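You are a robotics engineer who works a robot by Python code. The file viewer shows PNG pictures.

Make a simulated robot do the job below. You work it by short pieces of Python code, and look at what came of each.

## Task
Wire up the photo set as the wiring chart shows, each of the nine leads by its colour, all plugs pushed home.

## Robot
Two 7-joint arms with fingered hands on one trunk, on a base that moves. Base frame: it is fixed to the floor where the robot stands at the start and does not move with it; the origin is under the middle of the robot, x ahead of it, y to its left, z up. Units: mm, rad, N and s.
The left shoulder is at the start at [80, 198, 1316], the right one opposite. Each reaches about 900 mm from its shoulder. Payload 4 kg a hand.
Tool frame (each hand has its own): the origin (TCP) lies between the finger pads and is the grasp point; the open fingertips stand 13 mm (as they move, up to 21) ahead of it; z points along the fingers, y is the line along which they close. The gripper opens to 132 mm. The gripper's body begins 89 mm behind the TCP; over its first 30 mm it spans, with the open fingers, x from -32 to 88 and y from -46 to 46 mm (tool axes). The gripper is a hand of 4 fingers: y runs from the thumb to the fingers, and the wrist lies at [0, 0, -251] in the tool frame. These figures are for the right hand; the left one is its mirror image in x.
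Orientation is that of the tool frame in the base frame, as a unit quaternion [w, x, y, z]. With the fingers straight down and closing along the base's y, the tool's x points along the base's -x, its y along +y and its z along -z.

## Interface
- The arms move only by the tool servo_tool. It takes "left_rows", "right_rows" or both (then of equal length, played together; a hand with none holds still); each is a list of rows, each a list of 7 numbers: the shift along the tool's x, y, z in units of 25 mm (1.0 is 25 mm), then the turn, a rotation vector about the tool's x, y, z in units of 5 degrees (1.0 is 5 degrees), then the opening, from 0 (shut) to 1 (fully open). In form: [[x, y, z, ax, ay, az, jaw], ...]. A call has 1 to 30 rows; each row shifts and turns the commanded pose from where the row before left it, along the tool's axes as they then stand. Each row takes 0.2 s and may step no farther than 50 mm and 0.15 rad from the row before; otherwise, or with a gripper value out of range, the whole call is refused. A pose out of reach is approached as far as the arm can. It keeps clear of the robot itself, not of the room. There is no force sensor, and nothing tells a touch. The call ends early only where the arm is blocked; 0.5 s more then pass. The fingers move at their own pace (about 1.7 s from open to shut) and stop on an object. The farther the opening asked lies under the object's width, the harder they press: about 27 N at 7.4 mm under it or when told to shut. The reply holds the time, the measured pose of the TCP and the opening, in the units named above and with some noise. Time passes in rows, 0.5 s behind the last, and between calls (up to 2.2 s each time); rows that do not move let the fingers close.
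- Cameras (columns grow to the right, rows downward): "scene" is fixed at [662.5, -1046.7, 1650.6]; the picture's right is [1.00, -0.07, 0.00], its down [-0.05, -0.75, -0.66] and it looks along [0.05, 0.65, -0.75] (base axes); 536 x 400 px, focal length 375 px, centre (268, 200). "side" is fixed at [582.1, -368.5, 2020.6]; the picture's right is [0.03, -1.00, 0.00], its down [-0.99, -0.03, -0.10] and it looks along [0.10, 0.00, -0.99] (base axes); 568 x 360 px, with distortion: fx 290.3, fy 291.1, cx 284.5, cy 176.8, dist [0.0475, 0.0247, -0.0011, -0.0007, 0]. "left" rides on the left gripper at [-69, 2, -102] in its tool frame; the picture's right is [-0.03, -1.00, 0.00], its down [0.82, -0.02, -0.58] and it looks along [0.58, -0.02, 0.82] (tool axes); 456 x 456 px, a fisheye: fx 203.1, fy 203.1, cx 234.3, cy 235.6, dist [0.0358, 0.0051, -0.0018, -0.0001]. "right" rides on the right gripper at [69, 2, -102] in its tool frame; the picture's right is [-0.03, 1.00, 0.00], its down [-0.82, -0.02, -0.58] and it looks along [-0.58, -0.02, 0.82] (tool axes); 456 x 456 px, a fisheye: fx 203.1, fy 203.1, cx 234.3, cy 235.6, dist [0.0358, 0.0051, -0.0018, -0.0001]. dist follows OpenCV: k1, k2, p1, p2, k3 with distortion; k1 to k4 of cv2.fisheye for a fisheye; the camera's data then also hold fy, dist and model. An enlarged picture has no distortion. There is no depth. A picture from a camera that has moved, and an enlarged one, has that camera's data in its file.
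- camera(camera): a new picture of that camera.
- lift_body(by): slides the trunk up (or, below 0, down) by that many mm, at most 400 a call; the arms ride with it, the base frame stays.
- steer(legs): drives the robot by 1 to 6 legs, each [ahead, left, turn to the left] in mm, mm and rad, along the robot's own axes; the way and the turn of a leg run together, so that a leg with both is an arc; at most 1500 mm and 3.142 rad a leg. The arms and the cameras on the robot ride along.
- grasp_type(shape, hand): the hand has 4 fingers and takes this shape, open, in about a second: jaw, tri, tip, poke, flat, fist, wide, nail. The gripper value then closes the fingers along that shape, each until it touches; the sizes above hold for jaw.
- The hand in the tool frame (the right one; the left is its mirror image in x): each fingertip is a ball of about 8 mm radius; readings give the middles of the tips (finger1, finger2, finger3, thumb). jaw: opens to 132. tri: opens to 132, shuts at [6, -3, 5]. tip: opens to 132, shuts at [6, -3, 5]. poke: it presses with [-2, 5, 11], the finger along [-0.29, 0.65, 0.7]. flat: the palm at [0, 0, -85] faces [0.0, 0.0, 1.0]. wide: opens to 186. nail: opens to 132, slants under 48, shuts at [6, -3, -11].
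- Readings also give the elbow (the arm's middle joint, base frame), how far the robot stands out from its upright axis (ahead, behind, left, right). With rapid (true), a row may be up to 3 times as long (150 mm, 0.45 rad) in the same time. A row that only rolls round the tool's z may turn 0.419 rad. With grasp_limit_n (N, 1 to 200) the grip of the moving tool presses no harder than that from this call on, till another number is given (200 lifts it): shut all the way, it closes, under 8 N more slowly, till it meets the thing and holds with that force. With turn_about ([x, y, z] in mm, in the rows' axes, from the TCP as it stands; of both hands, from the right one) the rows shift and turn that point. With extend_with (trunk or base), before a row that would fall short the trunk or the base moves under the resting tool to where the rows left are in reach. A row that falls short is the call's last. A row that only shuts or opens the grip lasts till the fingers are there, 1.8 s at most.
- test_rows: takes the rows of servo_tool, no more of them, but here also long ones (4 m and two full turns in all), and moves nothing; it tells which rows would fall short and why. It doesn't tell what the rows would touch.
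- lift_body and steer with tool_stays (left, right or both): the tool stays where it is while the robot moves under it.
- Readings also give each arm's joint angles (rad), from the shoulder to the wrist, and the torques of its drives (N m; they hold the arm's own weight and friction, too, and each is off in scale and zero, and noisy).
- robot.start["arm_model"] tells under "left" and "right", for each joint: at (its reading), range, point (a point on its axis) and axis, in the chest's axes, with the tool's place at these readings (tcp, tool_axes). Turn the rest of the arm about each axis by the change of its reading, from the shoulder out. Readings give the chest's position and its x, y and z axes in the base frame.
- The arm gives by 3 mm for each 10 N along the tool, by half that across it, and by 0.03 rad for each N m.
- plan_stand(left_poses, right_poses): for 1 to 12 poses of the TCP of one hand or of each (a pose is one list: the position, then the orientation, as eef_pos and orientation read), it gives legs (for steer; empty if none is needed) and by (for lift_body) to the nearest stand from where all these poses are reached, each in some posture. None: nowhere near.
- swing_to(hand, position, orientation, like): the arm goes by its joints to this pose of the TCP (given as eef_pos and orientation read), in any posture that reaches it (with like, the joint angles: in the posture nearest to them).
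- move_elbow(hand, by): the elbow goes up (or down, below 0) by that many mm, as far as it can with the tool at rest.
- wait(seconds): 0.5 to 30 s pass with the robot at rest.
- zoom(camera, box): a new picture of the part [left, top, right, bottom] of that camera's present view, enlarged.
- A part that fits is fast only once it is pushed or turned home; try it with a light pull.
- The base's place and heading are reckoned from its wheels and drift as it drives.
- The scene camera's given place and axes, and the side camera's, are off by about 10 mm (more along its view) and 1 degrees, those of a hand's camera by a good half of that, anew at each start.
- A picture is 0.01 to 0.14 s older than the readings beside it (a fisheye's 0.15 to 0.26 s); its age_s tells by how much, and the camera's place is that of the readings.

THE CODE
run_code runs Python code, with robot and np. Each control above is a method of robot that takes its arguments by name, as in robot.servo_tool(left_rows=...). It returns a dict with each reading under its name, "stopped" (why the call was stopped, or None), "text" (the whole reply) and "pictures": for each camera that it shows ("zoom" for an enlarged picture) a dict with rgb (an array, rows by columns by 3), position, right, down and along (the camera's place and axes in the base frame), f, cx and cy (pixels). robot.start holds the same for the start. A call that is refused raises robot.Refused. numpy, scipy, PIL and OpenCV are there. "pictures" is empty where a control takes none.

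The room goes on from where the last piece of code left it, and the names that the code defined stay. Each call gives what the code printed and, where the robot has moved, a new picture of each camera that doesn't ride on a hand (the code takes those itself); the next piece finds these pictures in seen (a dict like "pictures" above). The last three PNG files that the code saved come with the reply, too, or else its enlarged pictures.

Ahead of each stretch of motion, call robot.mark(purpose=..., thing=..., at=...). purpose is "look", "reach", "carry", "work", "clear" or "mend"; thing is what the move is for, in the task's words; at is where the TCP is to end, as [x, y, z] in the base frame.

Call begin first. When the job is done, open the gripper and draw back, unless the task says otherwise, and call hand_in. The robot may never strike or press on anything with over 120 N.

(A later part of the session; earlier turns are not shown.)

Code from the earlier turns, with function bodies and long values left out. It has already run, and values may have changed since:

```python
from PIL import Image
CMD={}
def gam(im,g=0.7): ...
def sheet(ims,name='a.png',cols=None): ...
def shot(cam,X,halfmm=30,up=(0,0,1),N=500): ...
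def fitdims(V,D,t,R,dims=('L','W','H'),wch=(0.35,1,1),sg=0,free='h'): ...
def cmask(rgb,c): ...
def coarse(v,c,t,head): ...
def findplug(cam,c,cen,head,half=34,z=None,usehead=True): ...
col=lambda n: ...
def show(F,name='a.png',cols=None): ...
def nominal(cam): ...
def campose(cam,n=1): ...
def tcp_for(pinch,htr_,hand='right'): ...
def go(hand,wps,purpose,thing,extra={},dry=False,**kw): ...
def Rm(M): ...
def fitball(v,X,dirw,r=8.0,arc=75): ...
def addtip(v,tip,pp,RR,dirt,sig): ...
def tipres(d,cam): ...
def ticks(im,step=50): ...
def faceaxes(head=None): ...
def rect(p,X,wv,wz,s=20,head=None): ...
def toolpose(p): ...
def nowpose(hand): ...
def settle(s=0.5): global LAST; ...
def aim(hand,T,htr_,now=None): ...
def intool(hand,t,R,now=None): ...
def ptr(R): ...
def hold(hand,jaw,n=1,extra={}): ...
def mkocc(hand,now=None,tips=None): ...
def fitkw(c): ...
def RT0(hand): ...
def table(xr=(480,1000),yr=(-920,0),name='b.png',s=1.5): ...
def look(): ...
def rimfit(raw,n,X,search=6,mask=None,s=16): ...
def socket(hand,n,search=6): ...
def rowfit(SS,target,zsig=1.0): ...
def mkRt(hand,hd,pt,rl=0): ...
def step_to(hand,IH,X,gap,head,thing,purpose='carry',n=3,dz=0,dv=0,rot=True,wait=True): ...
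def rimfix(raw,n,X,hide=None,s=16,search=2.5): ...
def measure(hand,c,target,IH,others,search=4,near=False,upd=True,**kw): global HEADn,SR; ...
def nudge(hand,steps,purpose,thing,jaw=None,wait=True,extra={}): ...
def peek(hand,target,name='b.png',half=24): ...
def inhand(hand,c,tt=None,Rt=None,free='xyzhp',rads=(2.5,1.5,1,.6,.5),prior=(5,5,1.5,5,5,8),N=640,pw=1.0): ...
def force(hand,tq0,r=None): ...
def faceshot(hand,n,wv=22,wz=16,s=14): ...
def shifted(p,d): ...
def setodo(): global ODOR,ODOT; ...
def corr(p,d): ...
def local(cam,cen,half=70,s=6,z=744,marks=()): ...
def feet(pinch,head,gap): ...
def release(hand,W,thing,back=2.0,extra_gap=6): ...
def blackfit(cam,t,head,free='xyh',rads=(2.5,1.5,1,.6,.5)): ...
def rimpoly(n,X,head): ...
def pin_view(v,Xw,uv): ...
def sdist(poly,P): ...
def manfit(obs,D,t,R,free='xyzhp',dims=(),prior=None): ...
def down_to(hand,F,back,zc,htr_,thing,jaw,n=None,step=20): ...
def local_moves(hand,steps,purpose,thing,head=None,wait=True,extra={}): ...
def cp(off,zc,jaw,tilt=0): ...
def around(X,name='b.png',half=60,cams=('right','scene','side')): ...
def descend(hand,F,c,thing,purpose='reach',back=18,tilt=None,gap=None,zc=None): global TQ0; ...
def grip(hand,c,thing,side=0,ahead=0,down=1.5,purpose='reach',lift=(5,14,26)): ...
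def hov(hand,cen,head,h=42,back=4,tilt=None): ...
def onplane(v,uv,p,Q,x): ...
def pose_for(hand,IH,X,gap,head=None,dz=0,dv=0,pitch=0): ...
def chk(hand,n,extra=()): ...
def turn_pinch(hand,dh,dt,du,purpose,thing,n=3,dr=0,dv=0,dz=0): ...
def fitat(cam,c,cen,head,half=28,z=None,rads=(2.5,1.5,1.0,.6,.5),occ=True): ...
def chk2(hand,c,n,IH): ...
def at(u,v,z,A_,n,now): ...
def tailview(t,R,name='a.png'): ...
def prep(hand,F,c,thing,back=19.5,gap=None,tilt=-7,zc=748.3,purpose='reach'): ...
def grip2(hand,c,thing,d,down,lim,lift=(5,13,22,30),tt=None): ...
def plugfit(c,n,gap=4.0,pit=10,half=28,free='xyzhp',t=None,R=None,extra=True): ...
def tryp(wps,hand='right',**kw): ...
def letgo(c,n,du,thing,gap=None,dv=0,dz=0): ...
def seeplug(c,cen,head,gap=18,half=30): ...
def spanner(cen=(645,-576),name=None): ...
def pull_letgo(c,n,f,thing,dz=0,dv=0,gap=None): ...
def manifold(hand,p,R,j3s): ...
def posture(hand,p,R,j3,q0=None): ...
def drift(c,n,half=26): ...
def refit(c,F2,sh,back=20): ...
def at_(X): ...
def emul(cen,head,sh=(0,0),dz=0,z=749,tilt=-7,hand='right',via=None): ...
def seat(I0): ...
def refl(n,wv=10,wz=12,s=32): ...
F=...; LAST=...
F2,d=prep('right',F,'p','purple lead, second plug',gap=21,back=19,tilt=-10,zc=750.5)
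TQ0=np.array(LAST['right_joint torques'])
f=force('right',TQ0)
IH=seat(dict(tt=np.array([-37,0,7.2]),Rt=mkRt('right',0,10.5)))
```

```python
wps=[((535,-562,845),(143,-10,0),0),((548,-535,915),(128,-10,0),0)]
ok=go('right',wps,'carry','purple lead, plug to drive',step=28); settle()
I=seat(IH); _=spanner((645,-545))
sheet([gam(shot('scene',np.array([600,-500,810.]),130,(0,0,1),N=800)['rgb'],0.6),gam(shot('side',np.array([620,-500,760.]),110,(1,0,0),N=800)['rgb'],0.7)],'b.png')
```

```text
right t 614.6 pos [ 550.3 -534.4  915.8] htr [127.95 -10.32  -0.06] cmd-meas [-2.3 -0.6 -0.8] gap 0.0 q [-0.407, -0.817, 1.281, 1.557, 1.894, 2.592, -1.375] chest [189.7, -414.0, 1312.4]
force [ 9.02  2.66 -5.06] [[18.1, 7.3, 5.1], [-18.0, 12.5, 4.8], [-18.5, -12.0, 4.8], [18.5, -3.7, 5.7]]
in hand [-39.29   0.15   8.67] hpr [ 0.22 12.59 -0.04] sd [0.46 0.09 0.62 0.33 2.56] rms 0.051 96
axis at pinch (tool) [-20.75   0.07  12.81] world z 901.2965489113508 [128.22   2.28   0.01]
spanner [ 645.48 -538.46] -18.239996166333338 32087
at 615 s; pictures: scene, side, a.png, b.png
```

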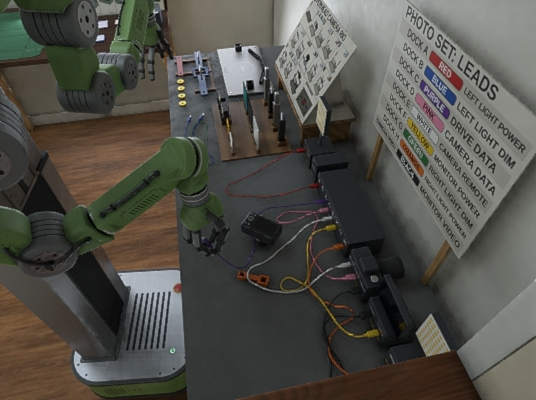

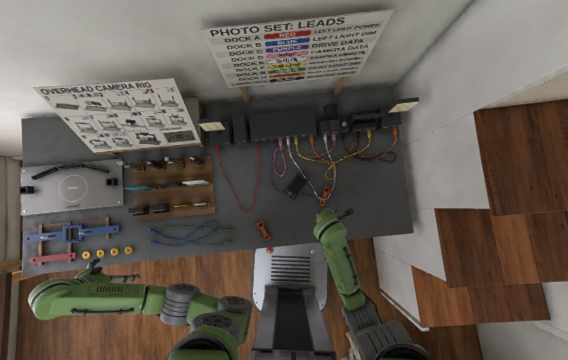

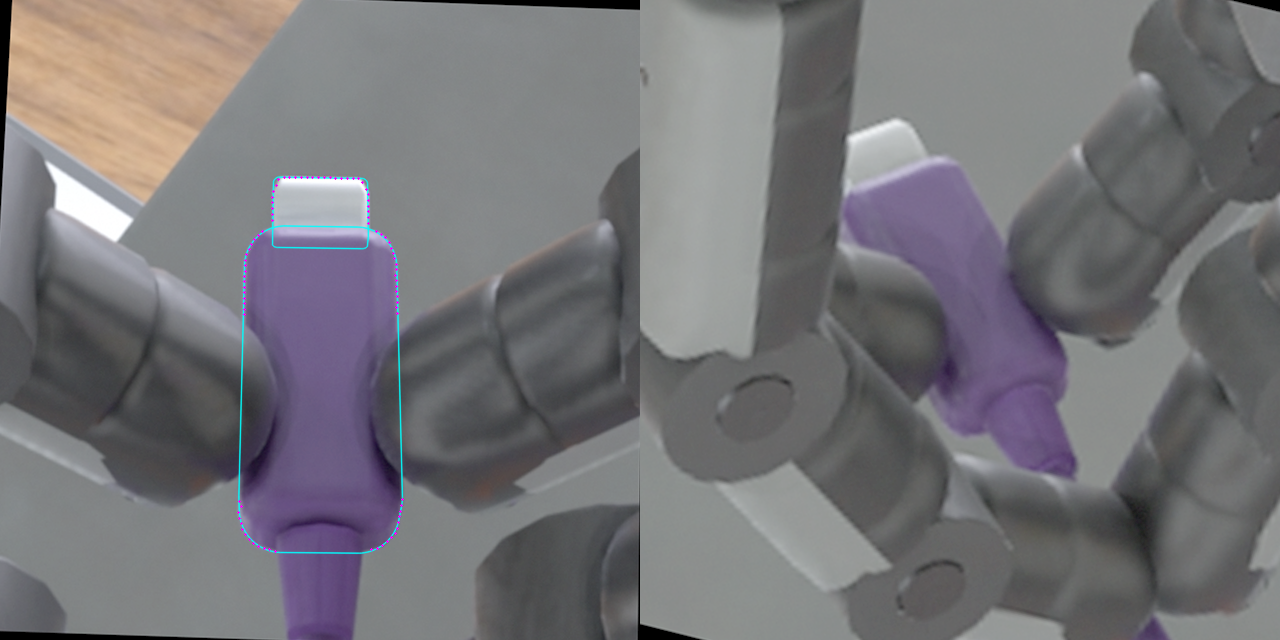

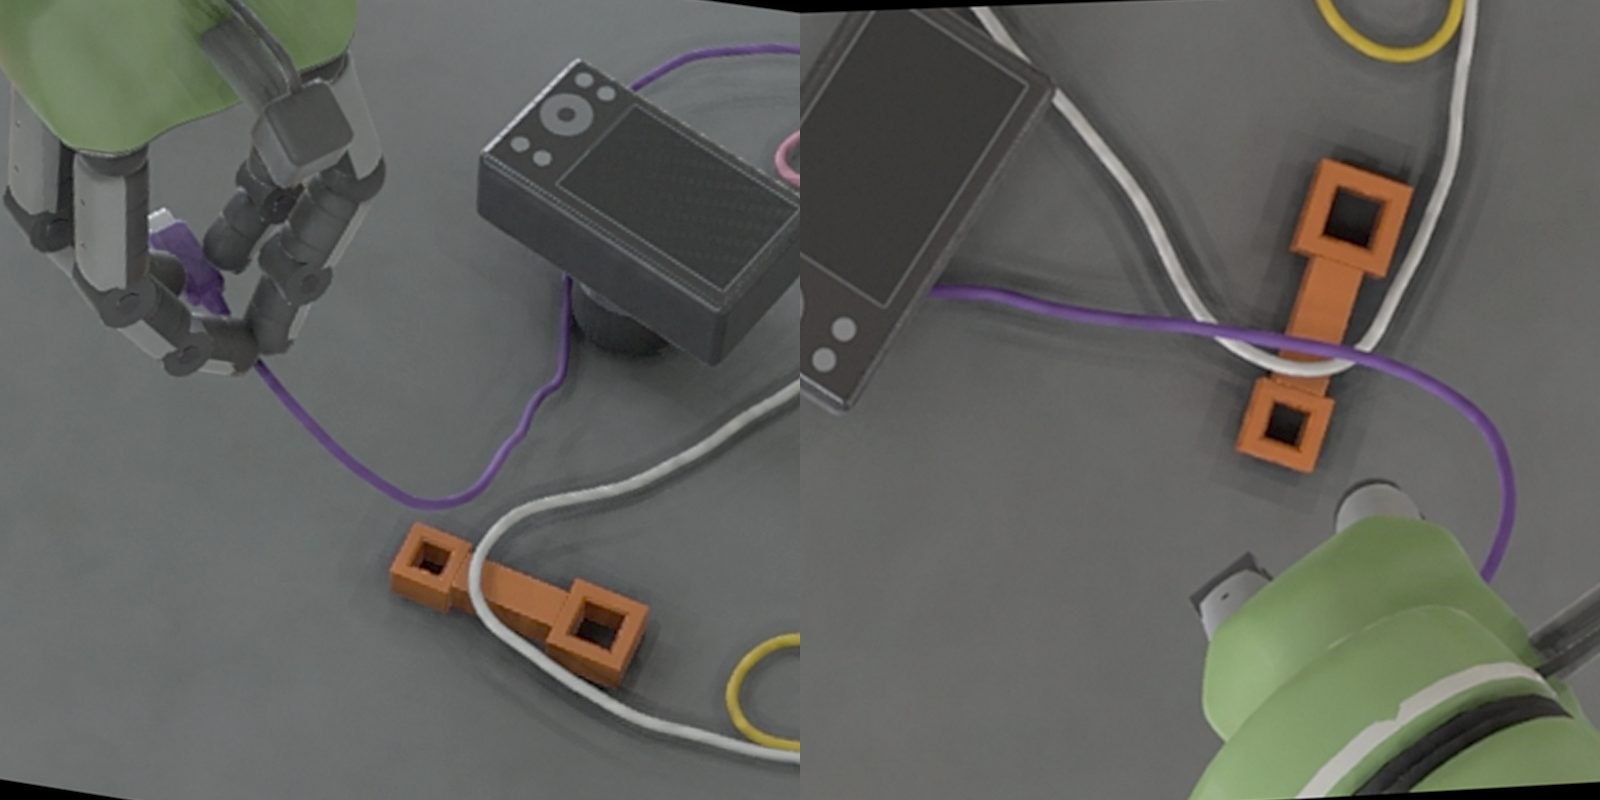

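```python
def cordmap(cam,cen,half=40,z=741.8,s=8): return gam(local(cam,np.r_[cen,z],half,s,z=z),0.6)
sheet([cordmap('side',(580,-200)),cordmap('scene',(580,-200))],'a.png')
```

```text
at 615 s; pictures: a.png
```

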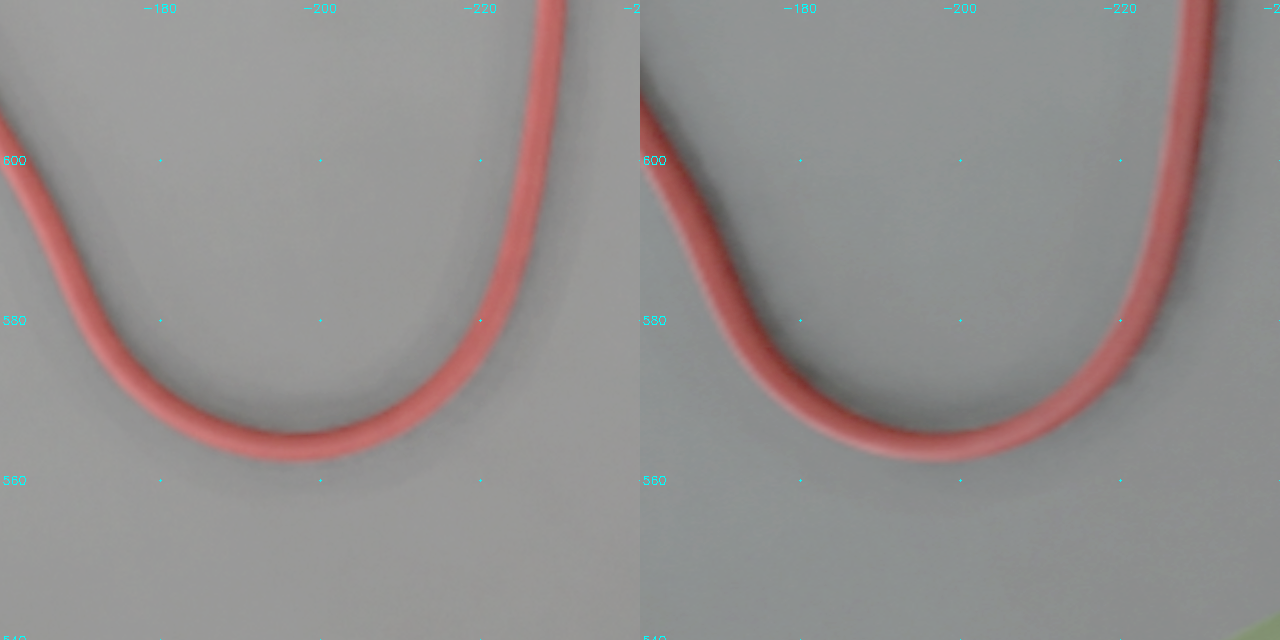

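```python
A_=(90,-11.5,0); T=tcp_for((564.8,-197,765),A_)
wps=[((532,-440,918),(108,-10,0),0),((548,-300,868),(94,-11,0),0),(T+[0,-6,22],A_,0),(T,A_,0)]
ok=go('right',wps,'carry','purple lead, plug to drive',step=42,extra=dict(grasp_limit_n=6))
I=seat(I)
sheet([cordmap('right',(570,-205),half=40),gam(shot('scene',np.array([590,-400,780.]),170,(0,0,1),N=640)['rgb'],0.6)],'b.png')
```

```text
right t 618.3 pos [ 567.3 -214.   770.6] htr [ 89.98 -11.7   -0.16] cmd-meas [-2.5   0.36  2.89] gap 0.0 q [-0.972, 0.623, 0.08, 0.789, 2.347, 2.04, 0.304] chest [190.0, -412.8, 1320.5]
force [-1.07 -0.01 13.45] [[18.1, 7.3, 5.1], [-18.2, 6.9, 3.8], [-18.3, -6.7, 2.7], [18.5, -3.7, 5.7]]
in hand [-38.68  -0.08   7.29] hpr [ 2.08 13.46 -0.44] sd [0.78 0.27 1.33 0.93 3.56] rms 0.093 19
axis at pinch (tool) [-20.21  -0.75  11.71] world z 757.6314438650745 [92.11  1.77 -0.06]
at 618 s; pictures: scene, side, a.png, b.png
```

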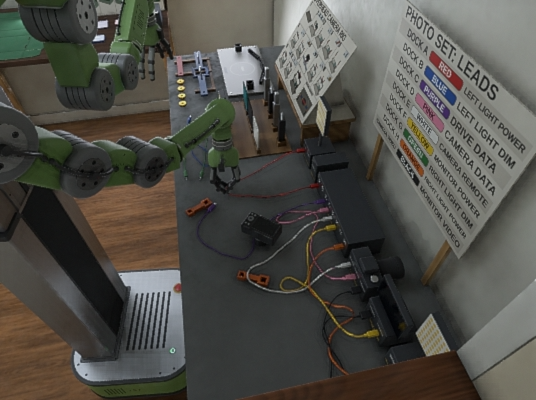

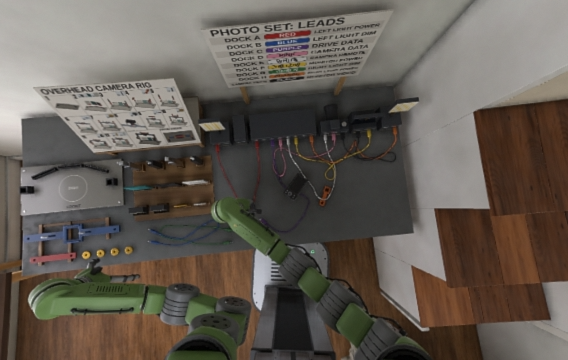

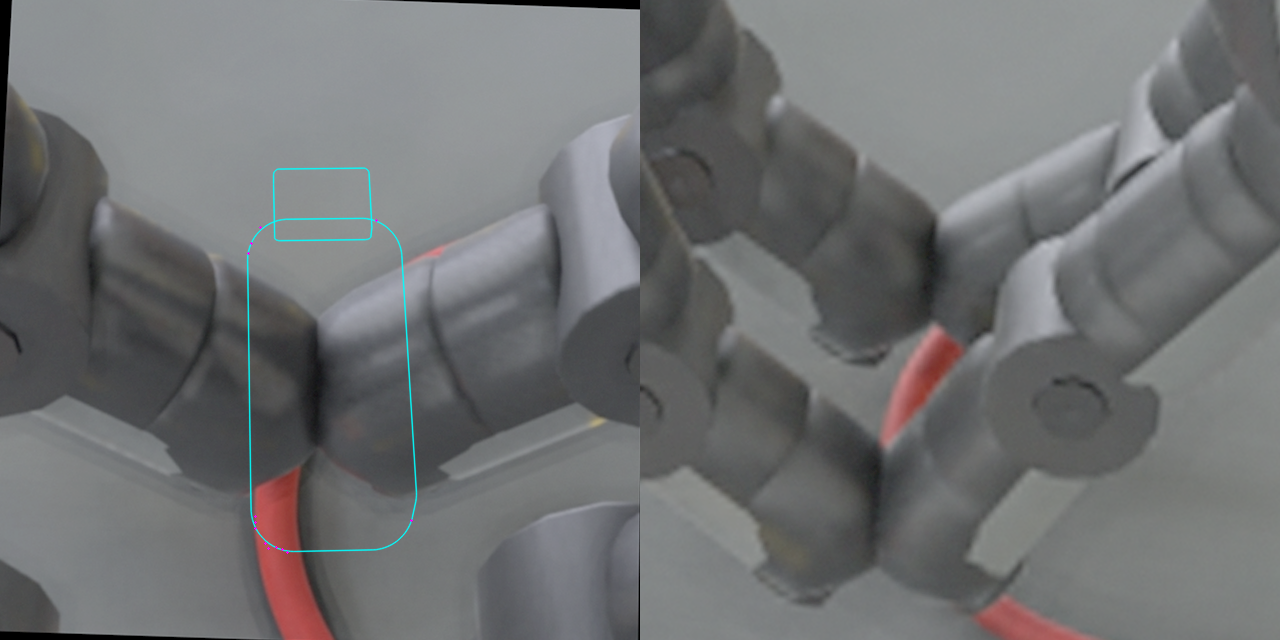

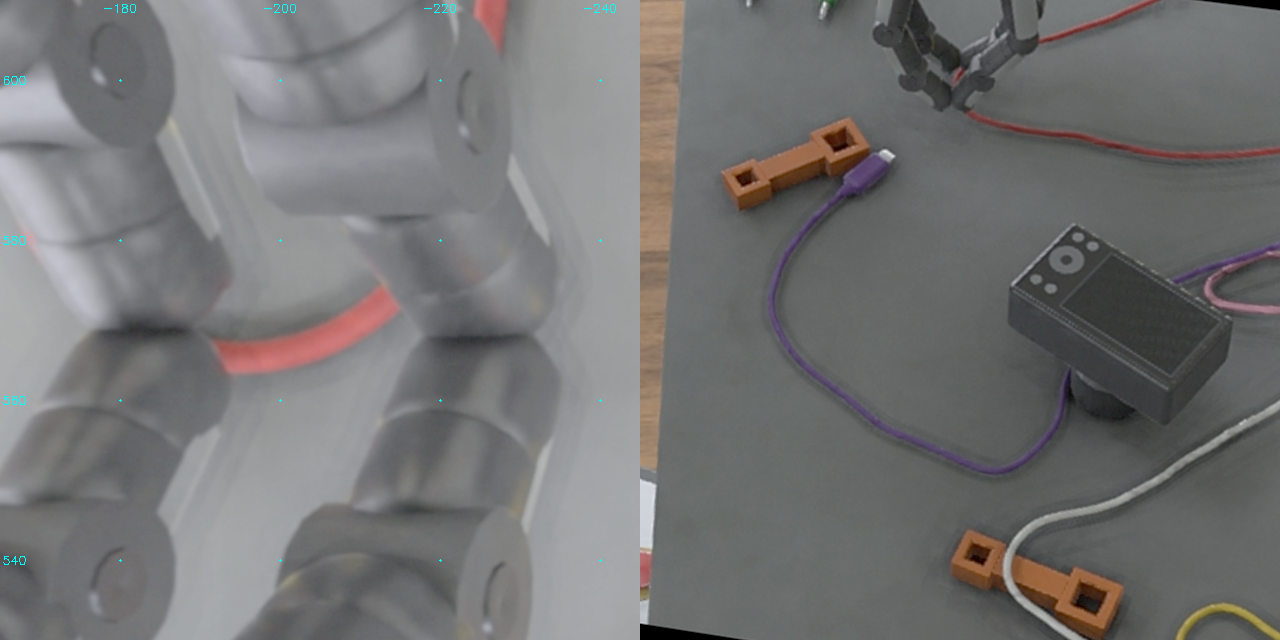

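```python
F=findplug('scene','p',(522,-283),45); print(F['cen'],F['head'],F['inf']['rms'])
mk=feet((F['t']+F['R']@[-19,0,0]),F['head'],18)
sheet([gam(local('scene',np.array([505,-295,745.]),70,5,z=745,marks=mk),0.55),gam(local('scene',np.array([505,-295,745.]),70,5,z=755),0.55),gam(shot('scene',np.array([505,-285,750.]),50,(0,0,1),N=700)['rgb'],0.55)],'a.png')
```

```text
[ 521.3  -275.57  744.82] 54.171520304901776 0.07964739502164048
at 618 s; pictures: none, as the robot has not moved
```

View a.png

```text
The path a.png is not an absolute path, it should start with `/`. Maybe you meant /a.png?
```

```python
import os; print(os.getcwd())
Image.open('a.png').save('c.png')
```

```text
/workdir/runs/start0
at 618 s; pictures: none, as the robot has not moved
```

```python
im=Image.open('a.png'); print(im.size); im.crop((0,0,1400,700)).save('b.png'); im.crop((1400,0,2100,700)).save('c.png')
```

```text
(2100, 700)
at 618 s; pictures: b.png, c.png
```

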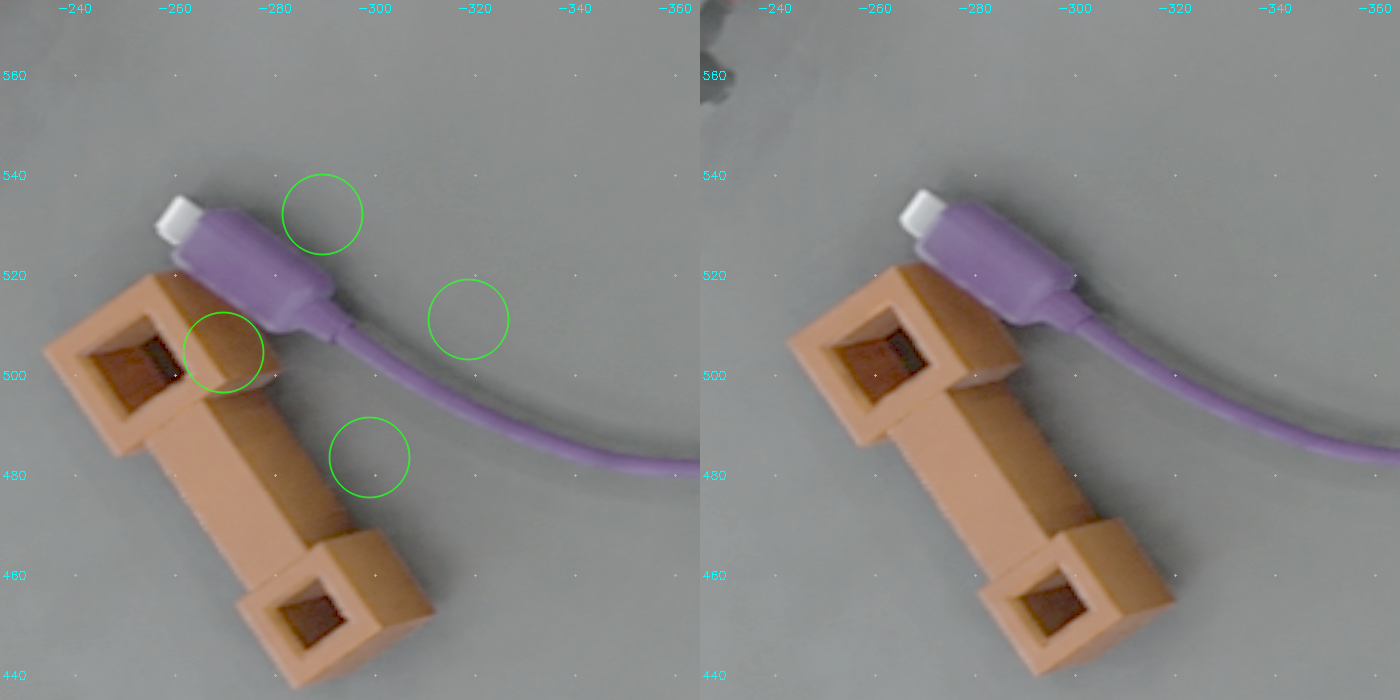

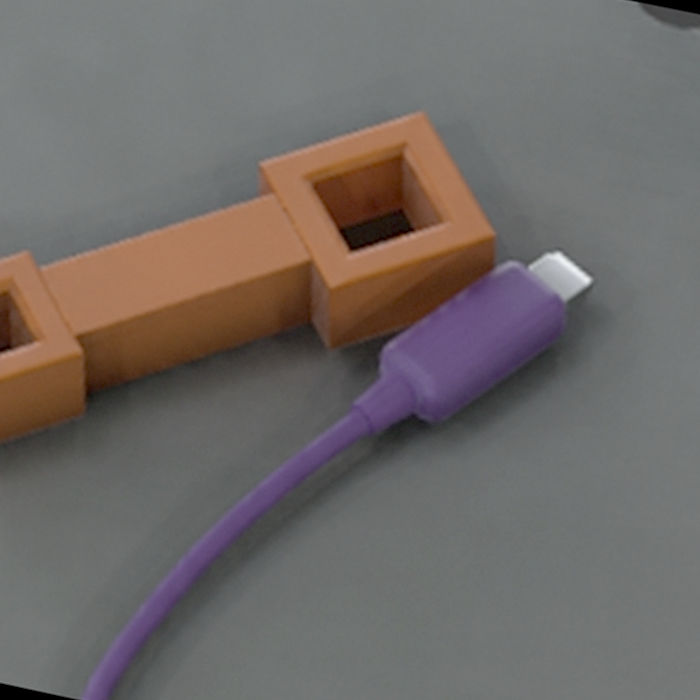

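```python
A_=(95,-10,0); L0=np.array([493.,-297.]); c0=L0+43*np.array([np.cos(np.radians(5)),np.sin(np.radians(5))])
T=tcp_for(np.r_[c0,778],A_); p=CMD['right'][0]
ok=go('right',[(p+[-4,-14,20],(91,-11,0),30/132),(T+[3,12,10],A_,62/132),(T,A_,70/132)],'mend','purple lead, second plug',step=24,extra=dict(grasp_limit_n=6)); settle()
now=nowpose('right'); tips=[now[0]+now[1]@np.array(t) for t in LAST['right_fingertips']]; print(np.round(tips,1))
F=fitat('right','p',F['cen'],F['head'],rads=(2,1.2,.8,.5)); print(F['cen'],F['head'],F['inf']['rms'])
mk=[(t,8) for t in tips]
sheet([gam(local('right',np.array([520,-300,743.]),70,5,z=743,marks=mk),0.55),gam(shot('scene',np.array([510,-295,760.]),60,(0,0,1),N=700)['rgb'],0.55)],'a.png')
```

```text
right t 620.2 pos [ 539.1 -307.9  787.7] htr [ 94.66 -10.22   0.25] cmd-meas [-1.79 -2.15 -1.65] gap 63.9 q [-0.904, 0.101, 0.394, 1.237, 2.133, 2.372, -0.079] chest [189.8, -413.0, 1319.1]
[[ 500.3 -329.6  786.9]
 [ 497.1 -294.9  780.7]
 [ 580.5 -287.3  779.9]
 [ 585.7 -322.5  786.1]]
[ 522.19 -274.47  744.83] 54.177681126933265 0.08287901354519056
at 621 s; pictures: scene, side, a.png
```

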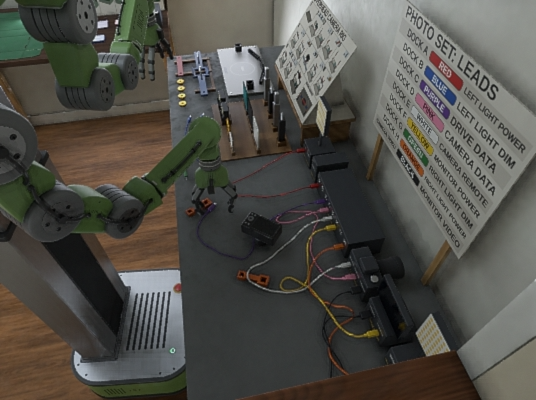

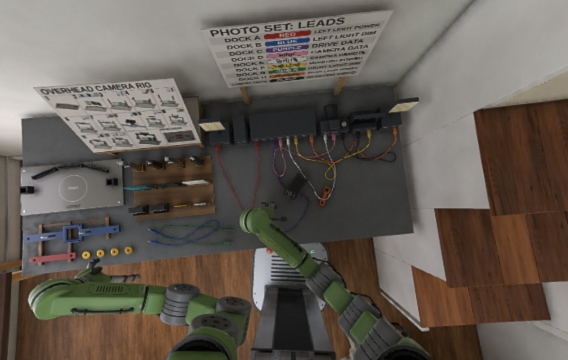

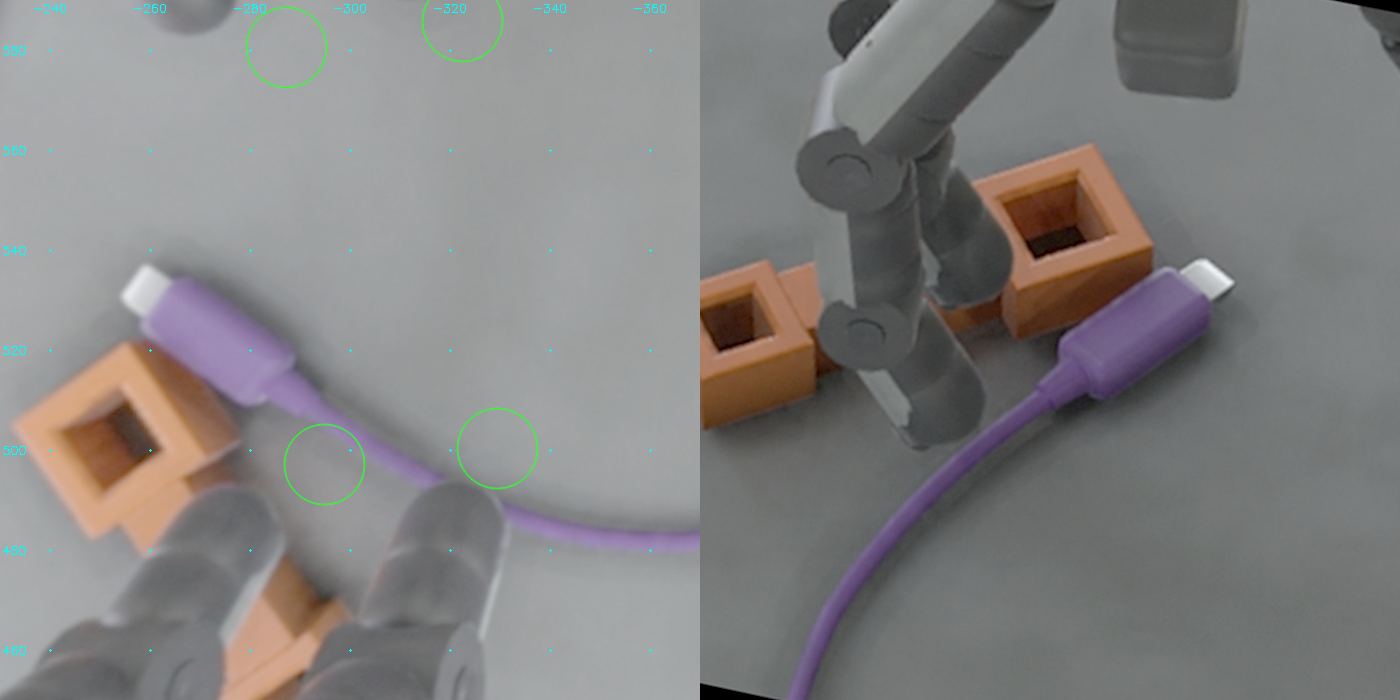

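```python
TQ0=np.array(LAST['right_joint torques'])
local_moves('right',[(-1.5,-0.5,-12),(-1.5,-0.5,-22),(-1.5,-0.5,-27.5)],'mend','purple lead, second plug',head=0); print(force('right',TQ0))
now=nowpose('right'); tips=[now[0]+now[1]@np.array(t) for t in LAST['right_fingertips']]; print(np.round(tips,1))
sheet([gam(shot('right',tips[1],35,(0,1,0),N=640)['rgb'],0.55),gam(shot('scene',tips[1],35,(0,0,1),N=640)['rgb'],0.55)],'a.png')
```

```text
right t 622.0 pos [ 538.6 -311.2  761.5] htr [ 94.66 -10.22   0.25] cmd-meas [-2.79  0.65 -2.95] gap 69.2 q [-0.901, 0.126, 0.319, 1.218, 2.215, 2.251, 0.009] chest [189.6, -413.1, 1319.1]
[-0.97 -1.57  2.07]
[[ 499.3 -331.8  759.1]
 [ 494.8 -296.4  752.9]
 [ 579.5 -289.7  752.3]
 [ 584.6 -324.9  758.5]]
at 622 s; pictures: scene, side, a.png
```

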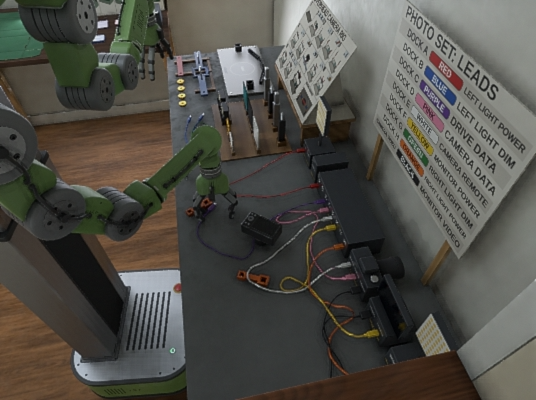

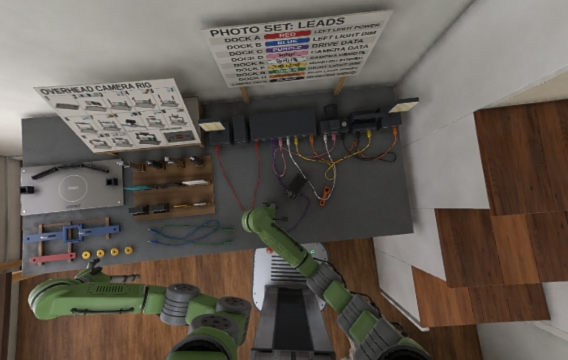

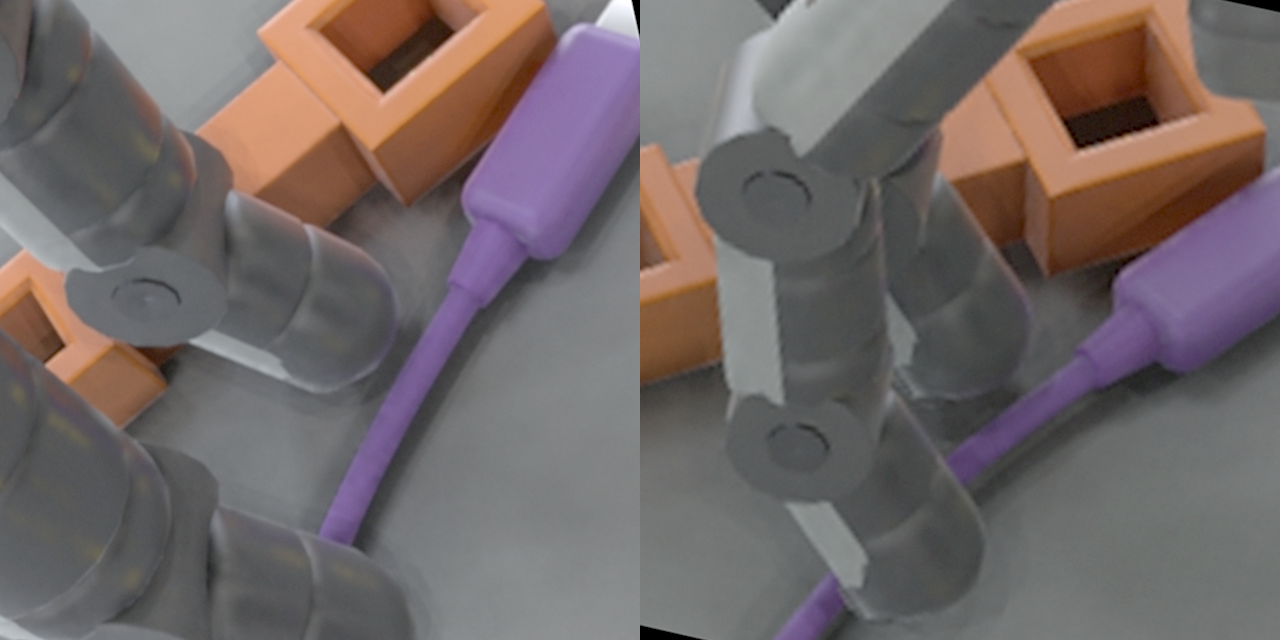

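```python
local_moves('right',[(3,1.5,-1.6),(8,4.5,-2),(15,6.5,-2),(24,8,-2),(33,9,-2),(42,10,-2),(48,10.5,-2)],'mend','purple lead, second plug',head=0); print(force('right',TQ0))
now=nowpose('right'); tips=[now[0]+now[1]@np.array(t) for t in LAST['right_fingertips']]; print(np.round(tips,1))
sheet([gam(local('right',np.array([540,-285,743.]),70,5,z=744,marks=[(t,8) for t in tips]),0.55),gam(local('scene',np.array([540,-285,743.]),70,5,z=744),0.55)],'a.png')
```

```text
right t 624.4 pos [ 587.9 -301.1  757. ] htr [94.56 -9.9   0.07] cmd-meas [-4.09  1.05 -0.45] gap 69.6 q [-0.833, 0.293, 0.243, 1.065, 2.283, 2.131, 0.021] chest [189.8, -413.2, 1319.3]
[ 0.67 -0.74 -0.63]
[[ 547.  -319.9  756.8]
 [ 542.4 -284.5  750.6]
 [ 628.8 -277.9  750.7]
 [ 632.3 -312.8  756.6]]
at 624 s; pictures: scene, side, a.png
```

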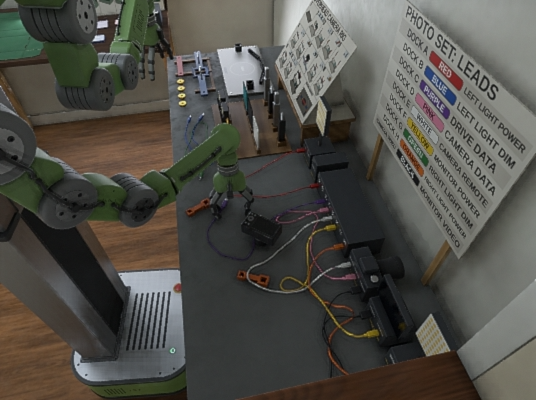

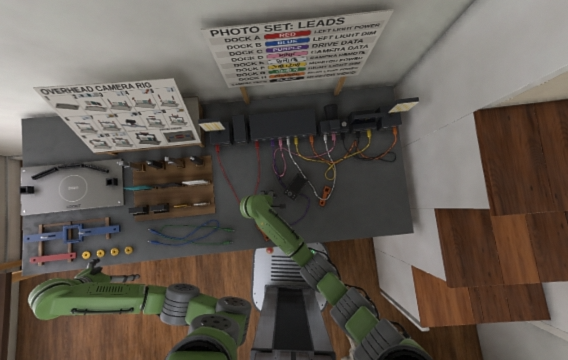

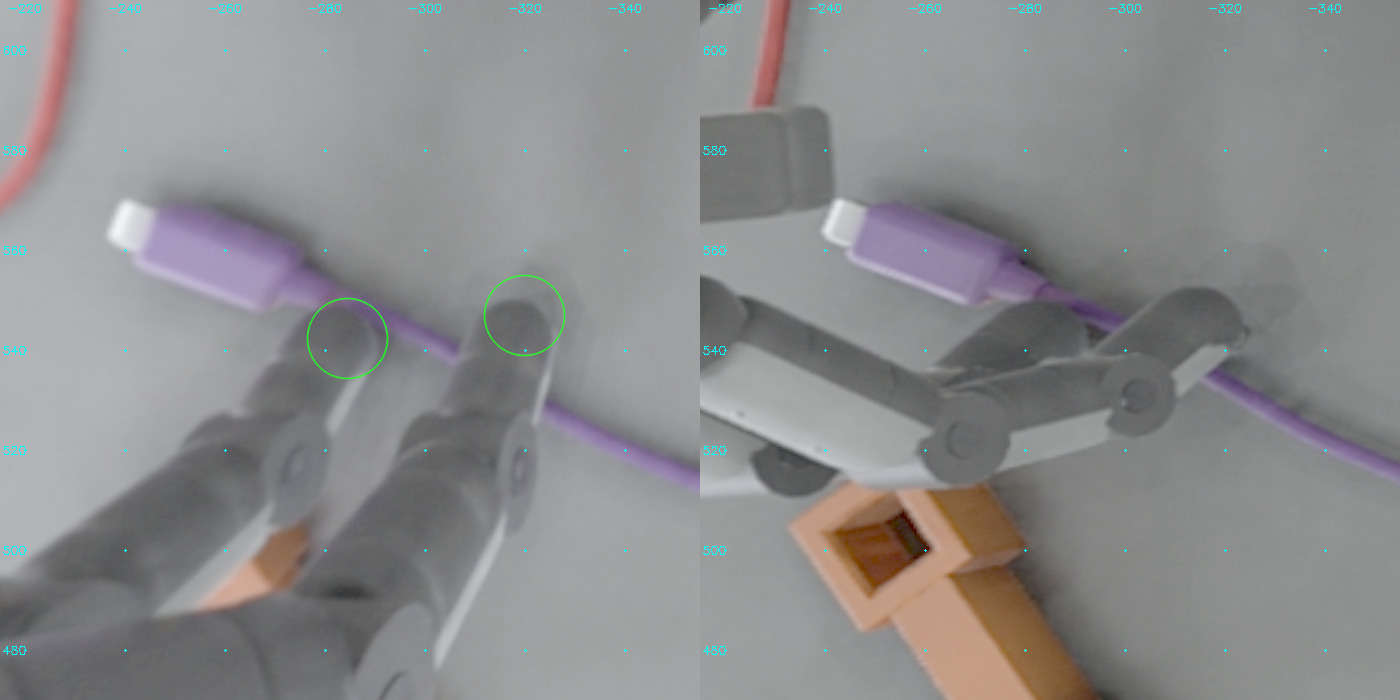

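```python
F=findplug('right','p',(559,-259),70); print(F['cen'],F['head'],F['inf']['rms'])
T,A_=hov('right',F['cen'],F['head'],h=24,tilt=-10); p=CMD['right'][0]
ok=go('right',[(p+[-3.5,1,9],(94,-10,0),70/132),(p+[-12,6,26],(88,-10,0),48/132),(T,A_,19/132)],'mend','purple lead, second plug',step=16,astep=6); settle()
F=seeplug('p',F['cen'],F['head'],gap=19)
```

```text
[ 557.77 -262.35  744.82] 70.10791240493887 0.10598644951845633
right t 626.2 pos [ 554.5 -282.6  780.4] htr [ 70.22 -10.12  -0.04] cmd-meas [-3.83  0.63 -0.35] gap 21.1 q [-0.883, 0.286, 0.267, 1.115, 2.229, 2.318, 0.379] chest [190.4, -413.6, 1320.5]
[ 558.89 -262.02  744.83] 57.804117847445866 0.048692343981778075
at 627 s; pictures: scene, side, a.png
```

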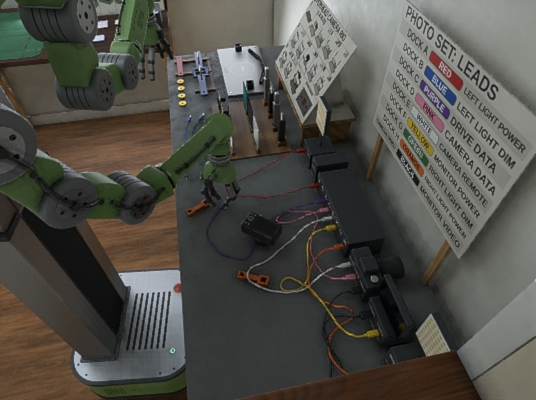

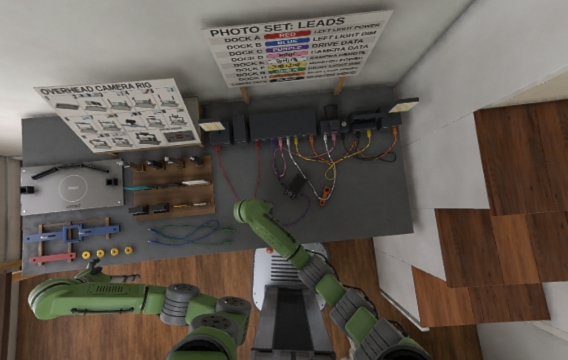

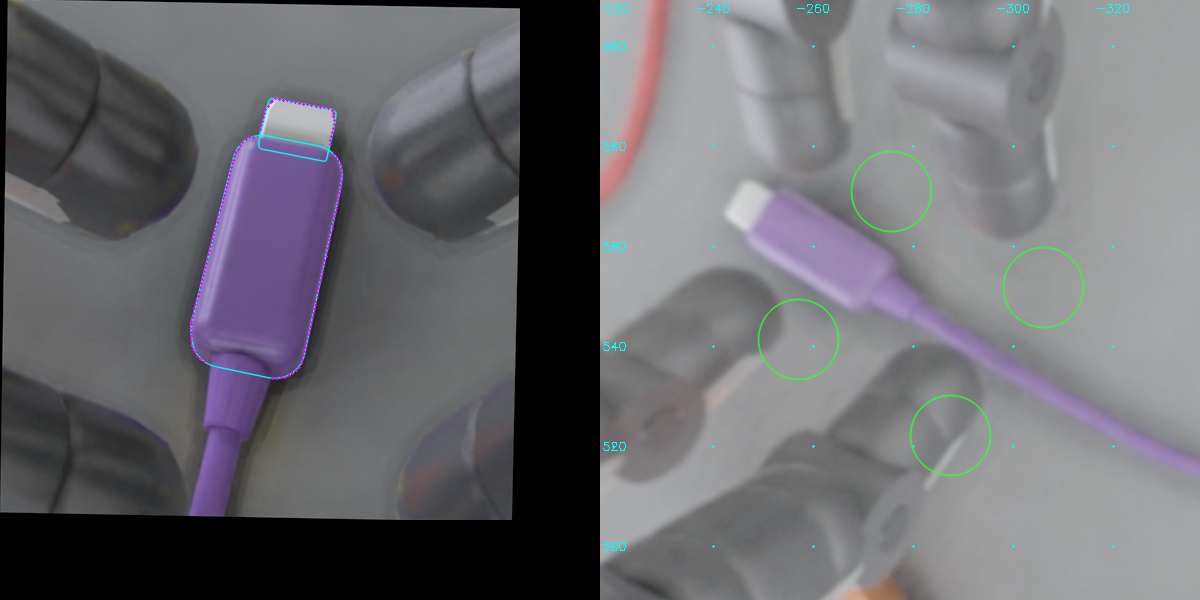

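```python
F2,d=prep('right',F,'p','purple lead, second plug',purpose='mend',gap=19,back=18.5,tilt=-10,zc=750)
```

```text
right t 627.9 pos [ 546.6 -279.5  758.7] htr [ 57.45 -10.06   0.02] cmd-meas [-1.69 -1.7  -1.63] gap 19.3 q [-0.873, 0.326, 0.185, 1.096, 2.33, 2.227, 0.66] chest [190.4, -413.5, 1320.6]
force [-0.83 -1.4   1.87]
to go (ahead,left,up) [ 0.17 -0.88 -5.99] head 0.42031968531915 [[18.1, 17.4, 4.7], [-18.3, 17.1, 5.1], [-17.5, -17.2, 4.8], [18.5, -16.3, 5.7]]
at 628 s; pictures: scene, side, a.png
```

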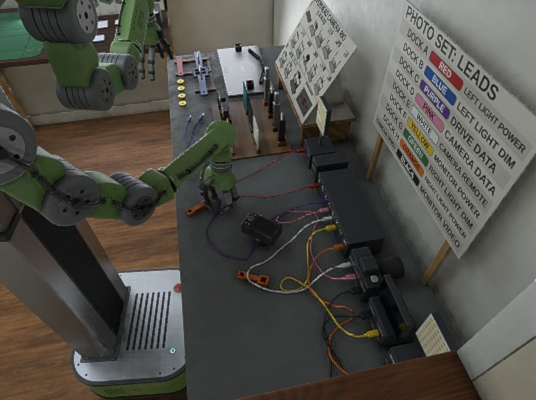

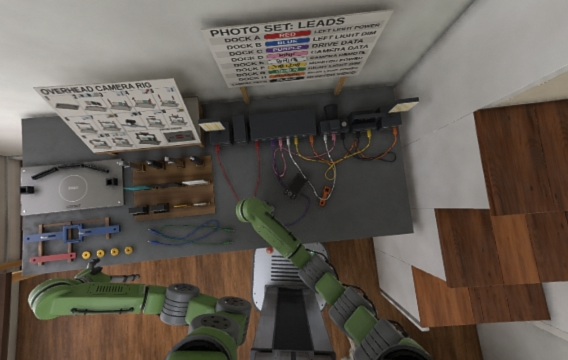

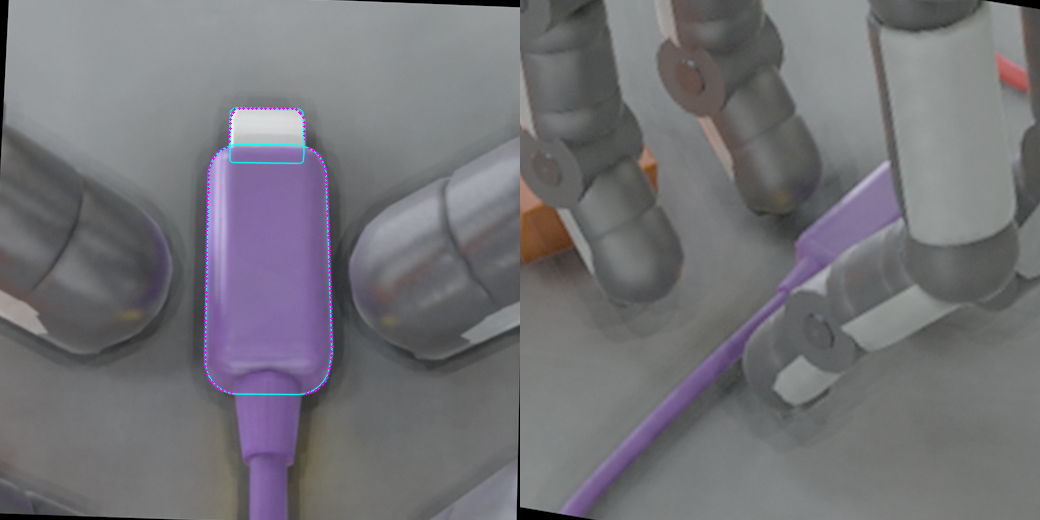

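```python
TQ0=np.array(LAST['right_joint torques'])
local_moves('right',[(0,d[1],-2.5),(0,d[1],-5.2)],'mend','purple lead, second plug'); f=force('right',TQ0); print(f)
```

```text
right t 629.8 pos [ 548.8 -280.1  757.1] htr [57.63 -9.54  0.27] cmd-meas [-3.15 -1.57 -5.23] gap 19.7 q [-0.869, 0.325, 0.182, 1.1, 2.342, 2.211, 0.667] chest [186.7, -414.4, 1319.9]
[  2.73   3.4  -12.89]
at 630 s; pictures: scene, side
```

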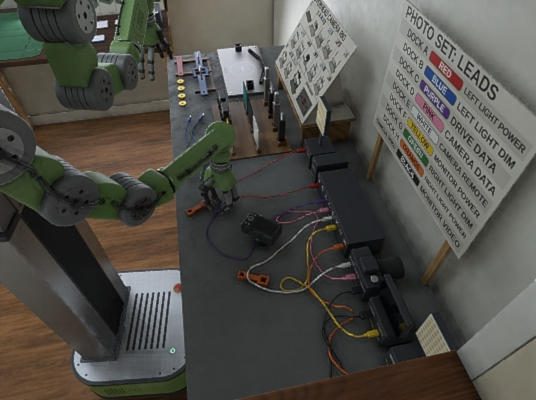

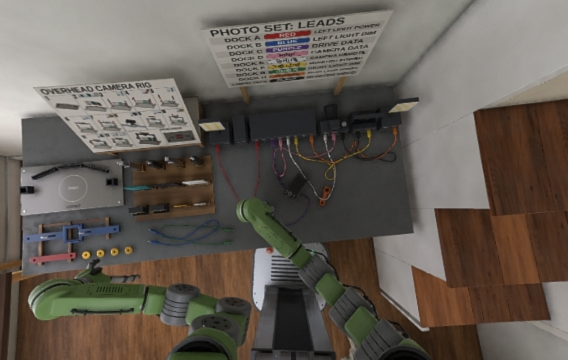

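```python
local_moves('right',[(0,0,0,0.0),(0,0,0,0.0)],'mend','purple lead, second plug',extra=dict(grasp_limit_n=5),wait=False); print('force',force('right',TQ0),LAST['right_fingertips'])
A_=(46,-10.5,0); T=tcp_for((572.2,-177.4,763),A_)+[-2.5,-0.5,-1.5]; p=CMD['right'][0]
local_moves('right',[(0,0,5),(0,0,12)],'carry','purple lead, plug to drive',wait=False)
ok=go('right',[(p+[2,18,21],(56,-10,0),0),(T+[-3,-14,3],A_,0),(T,A_,0)],'carry','purple lead, plug to drive',step=24); settle()
I=seat(dict(tt=np.array([-36.5,0,7.2]),Rt=mkRt('right',0,10.7)))
pin=I['t']+I['R']@[-18.5,0,0]; print(pin)
im=gam(local('right',np.array([572,-178,741.8]),36,9,z=741.8,marks=[(pin,1),(I['t'],1),(I['t']+I['R']@[-28,0,0],1)]),0.6)
im2=gam(local('scene',np.array([572,-178,741.8]),36,9,z=741.8),0.6); sheet([im,im2],'b.png')
```

```text
right t 631.4 pos [ 548.1 -279.7  755.4] htr [57.63 -9.54  0.27] cmd-meas [-2.45 -1.97 -3.53] gap 4.0 q [-0.869, 0.326, 0.178, 1.098, 2.346, 2.206, 0.67] chest [190.1, -414.5, 1320.1]
force [ 0.99  1.65 -9.95] [[17.9, 7.1, 4.9], [-17.9, 13.3, 4.5], [-17.8, -12.6, 3.6], [17.7, -5.5, 5.4]]
right t 632.2 pos [ 548.9 -280.8  764.5] htr [ 57.47 -10.1    0.18] cmd-meas [-3.25 -0.87 -0.63] gap 3.3 q [-0.869, 0.312, 0.204, 1.112, 2.309, 2.26, 0.634] chest [190.6, -414.3, 1320.1]
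right t 634.1 pos [ 561.1 -188.2  770.8] htr [ 45.75 -10.64  -0.12] cmd-meas [-3.06 -1.78 -1.1 ] gap 3.3 q [-0.944, 0.805, -0.052, 0.649, 2.545, 1.929, 1.103] chest [190.8, -413.4, 1319.1]
force [-0.3   0.41  3.74] [[17.9, 7.1, 4.9], [-17.9, 13.3, 4.5], [-17.8, -12.6, 3.6], [17.7, -5.5, 5.4]]
in hand [-35.84   0.38   6.16] hpr [-0.99 11.16  0.19] sd [0.38 0.08 0.53 0.28 2.05] rms 0.049 100
axis at pinch (tool) [-17.2    0.7    9.84] world z 757.160018866686 [44.88  0.49 -0.14]
[ 570.4  -175.63  757.  ]
at 635 s; pictures: scene, side, a.png, b.png
```

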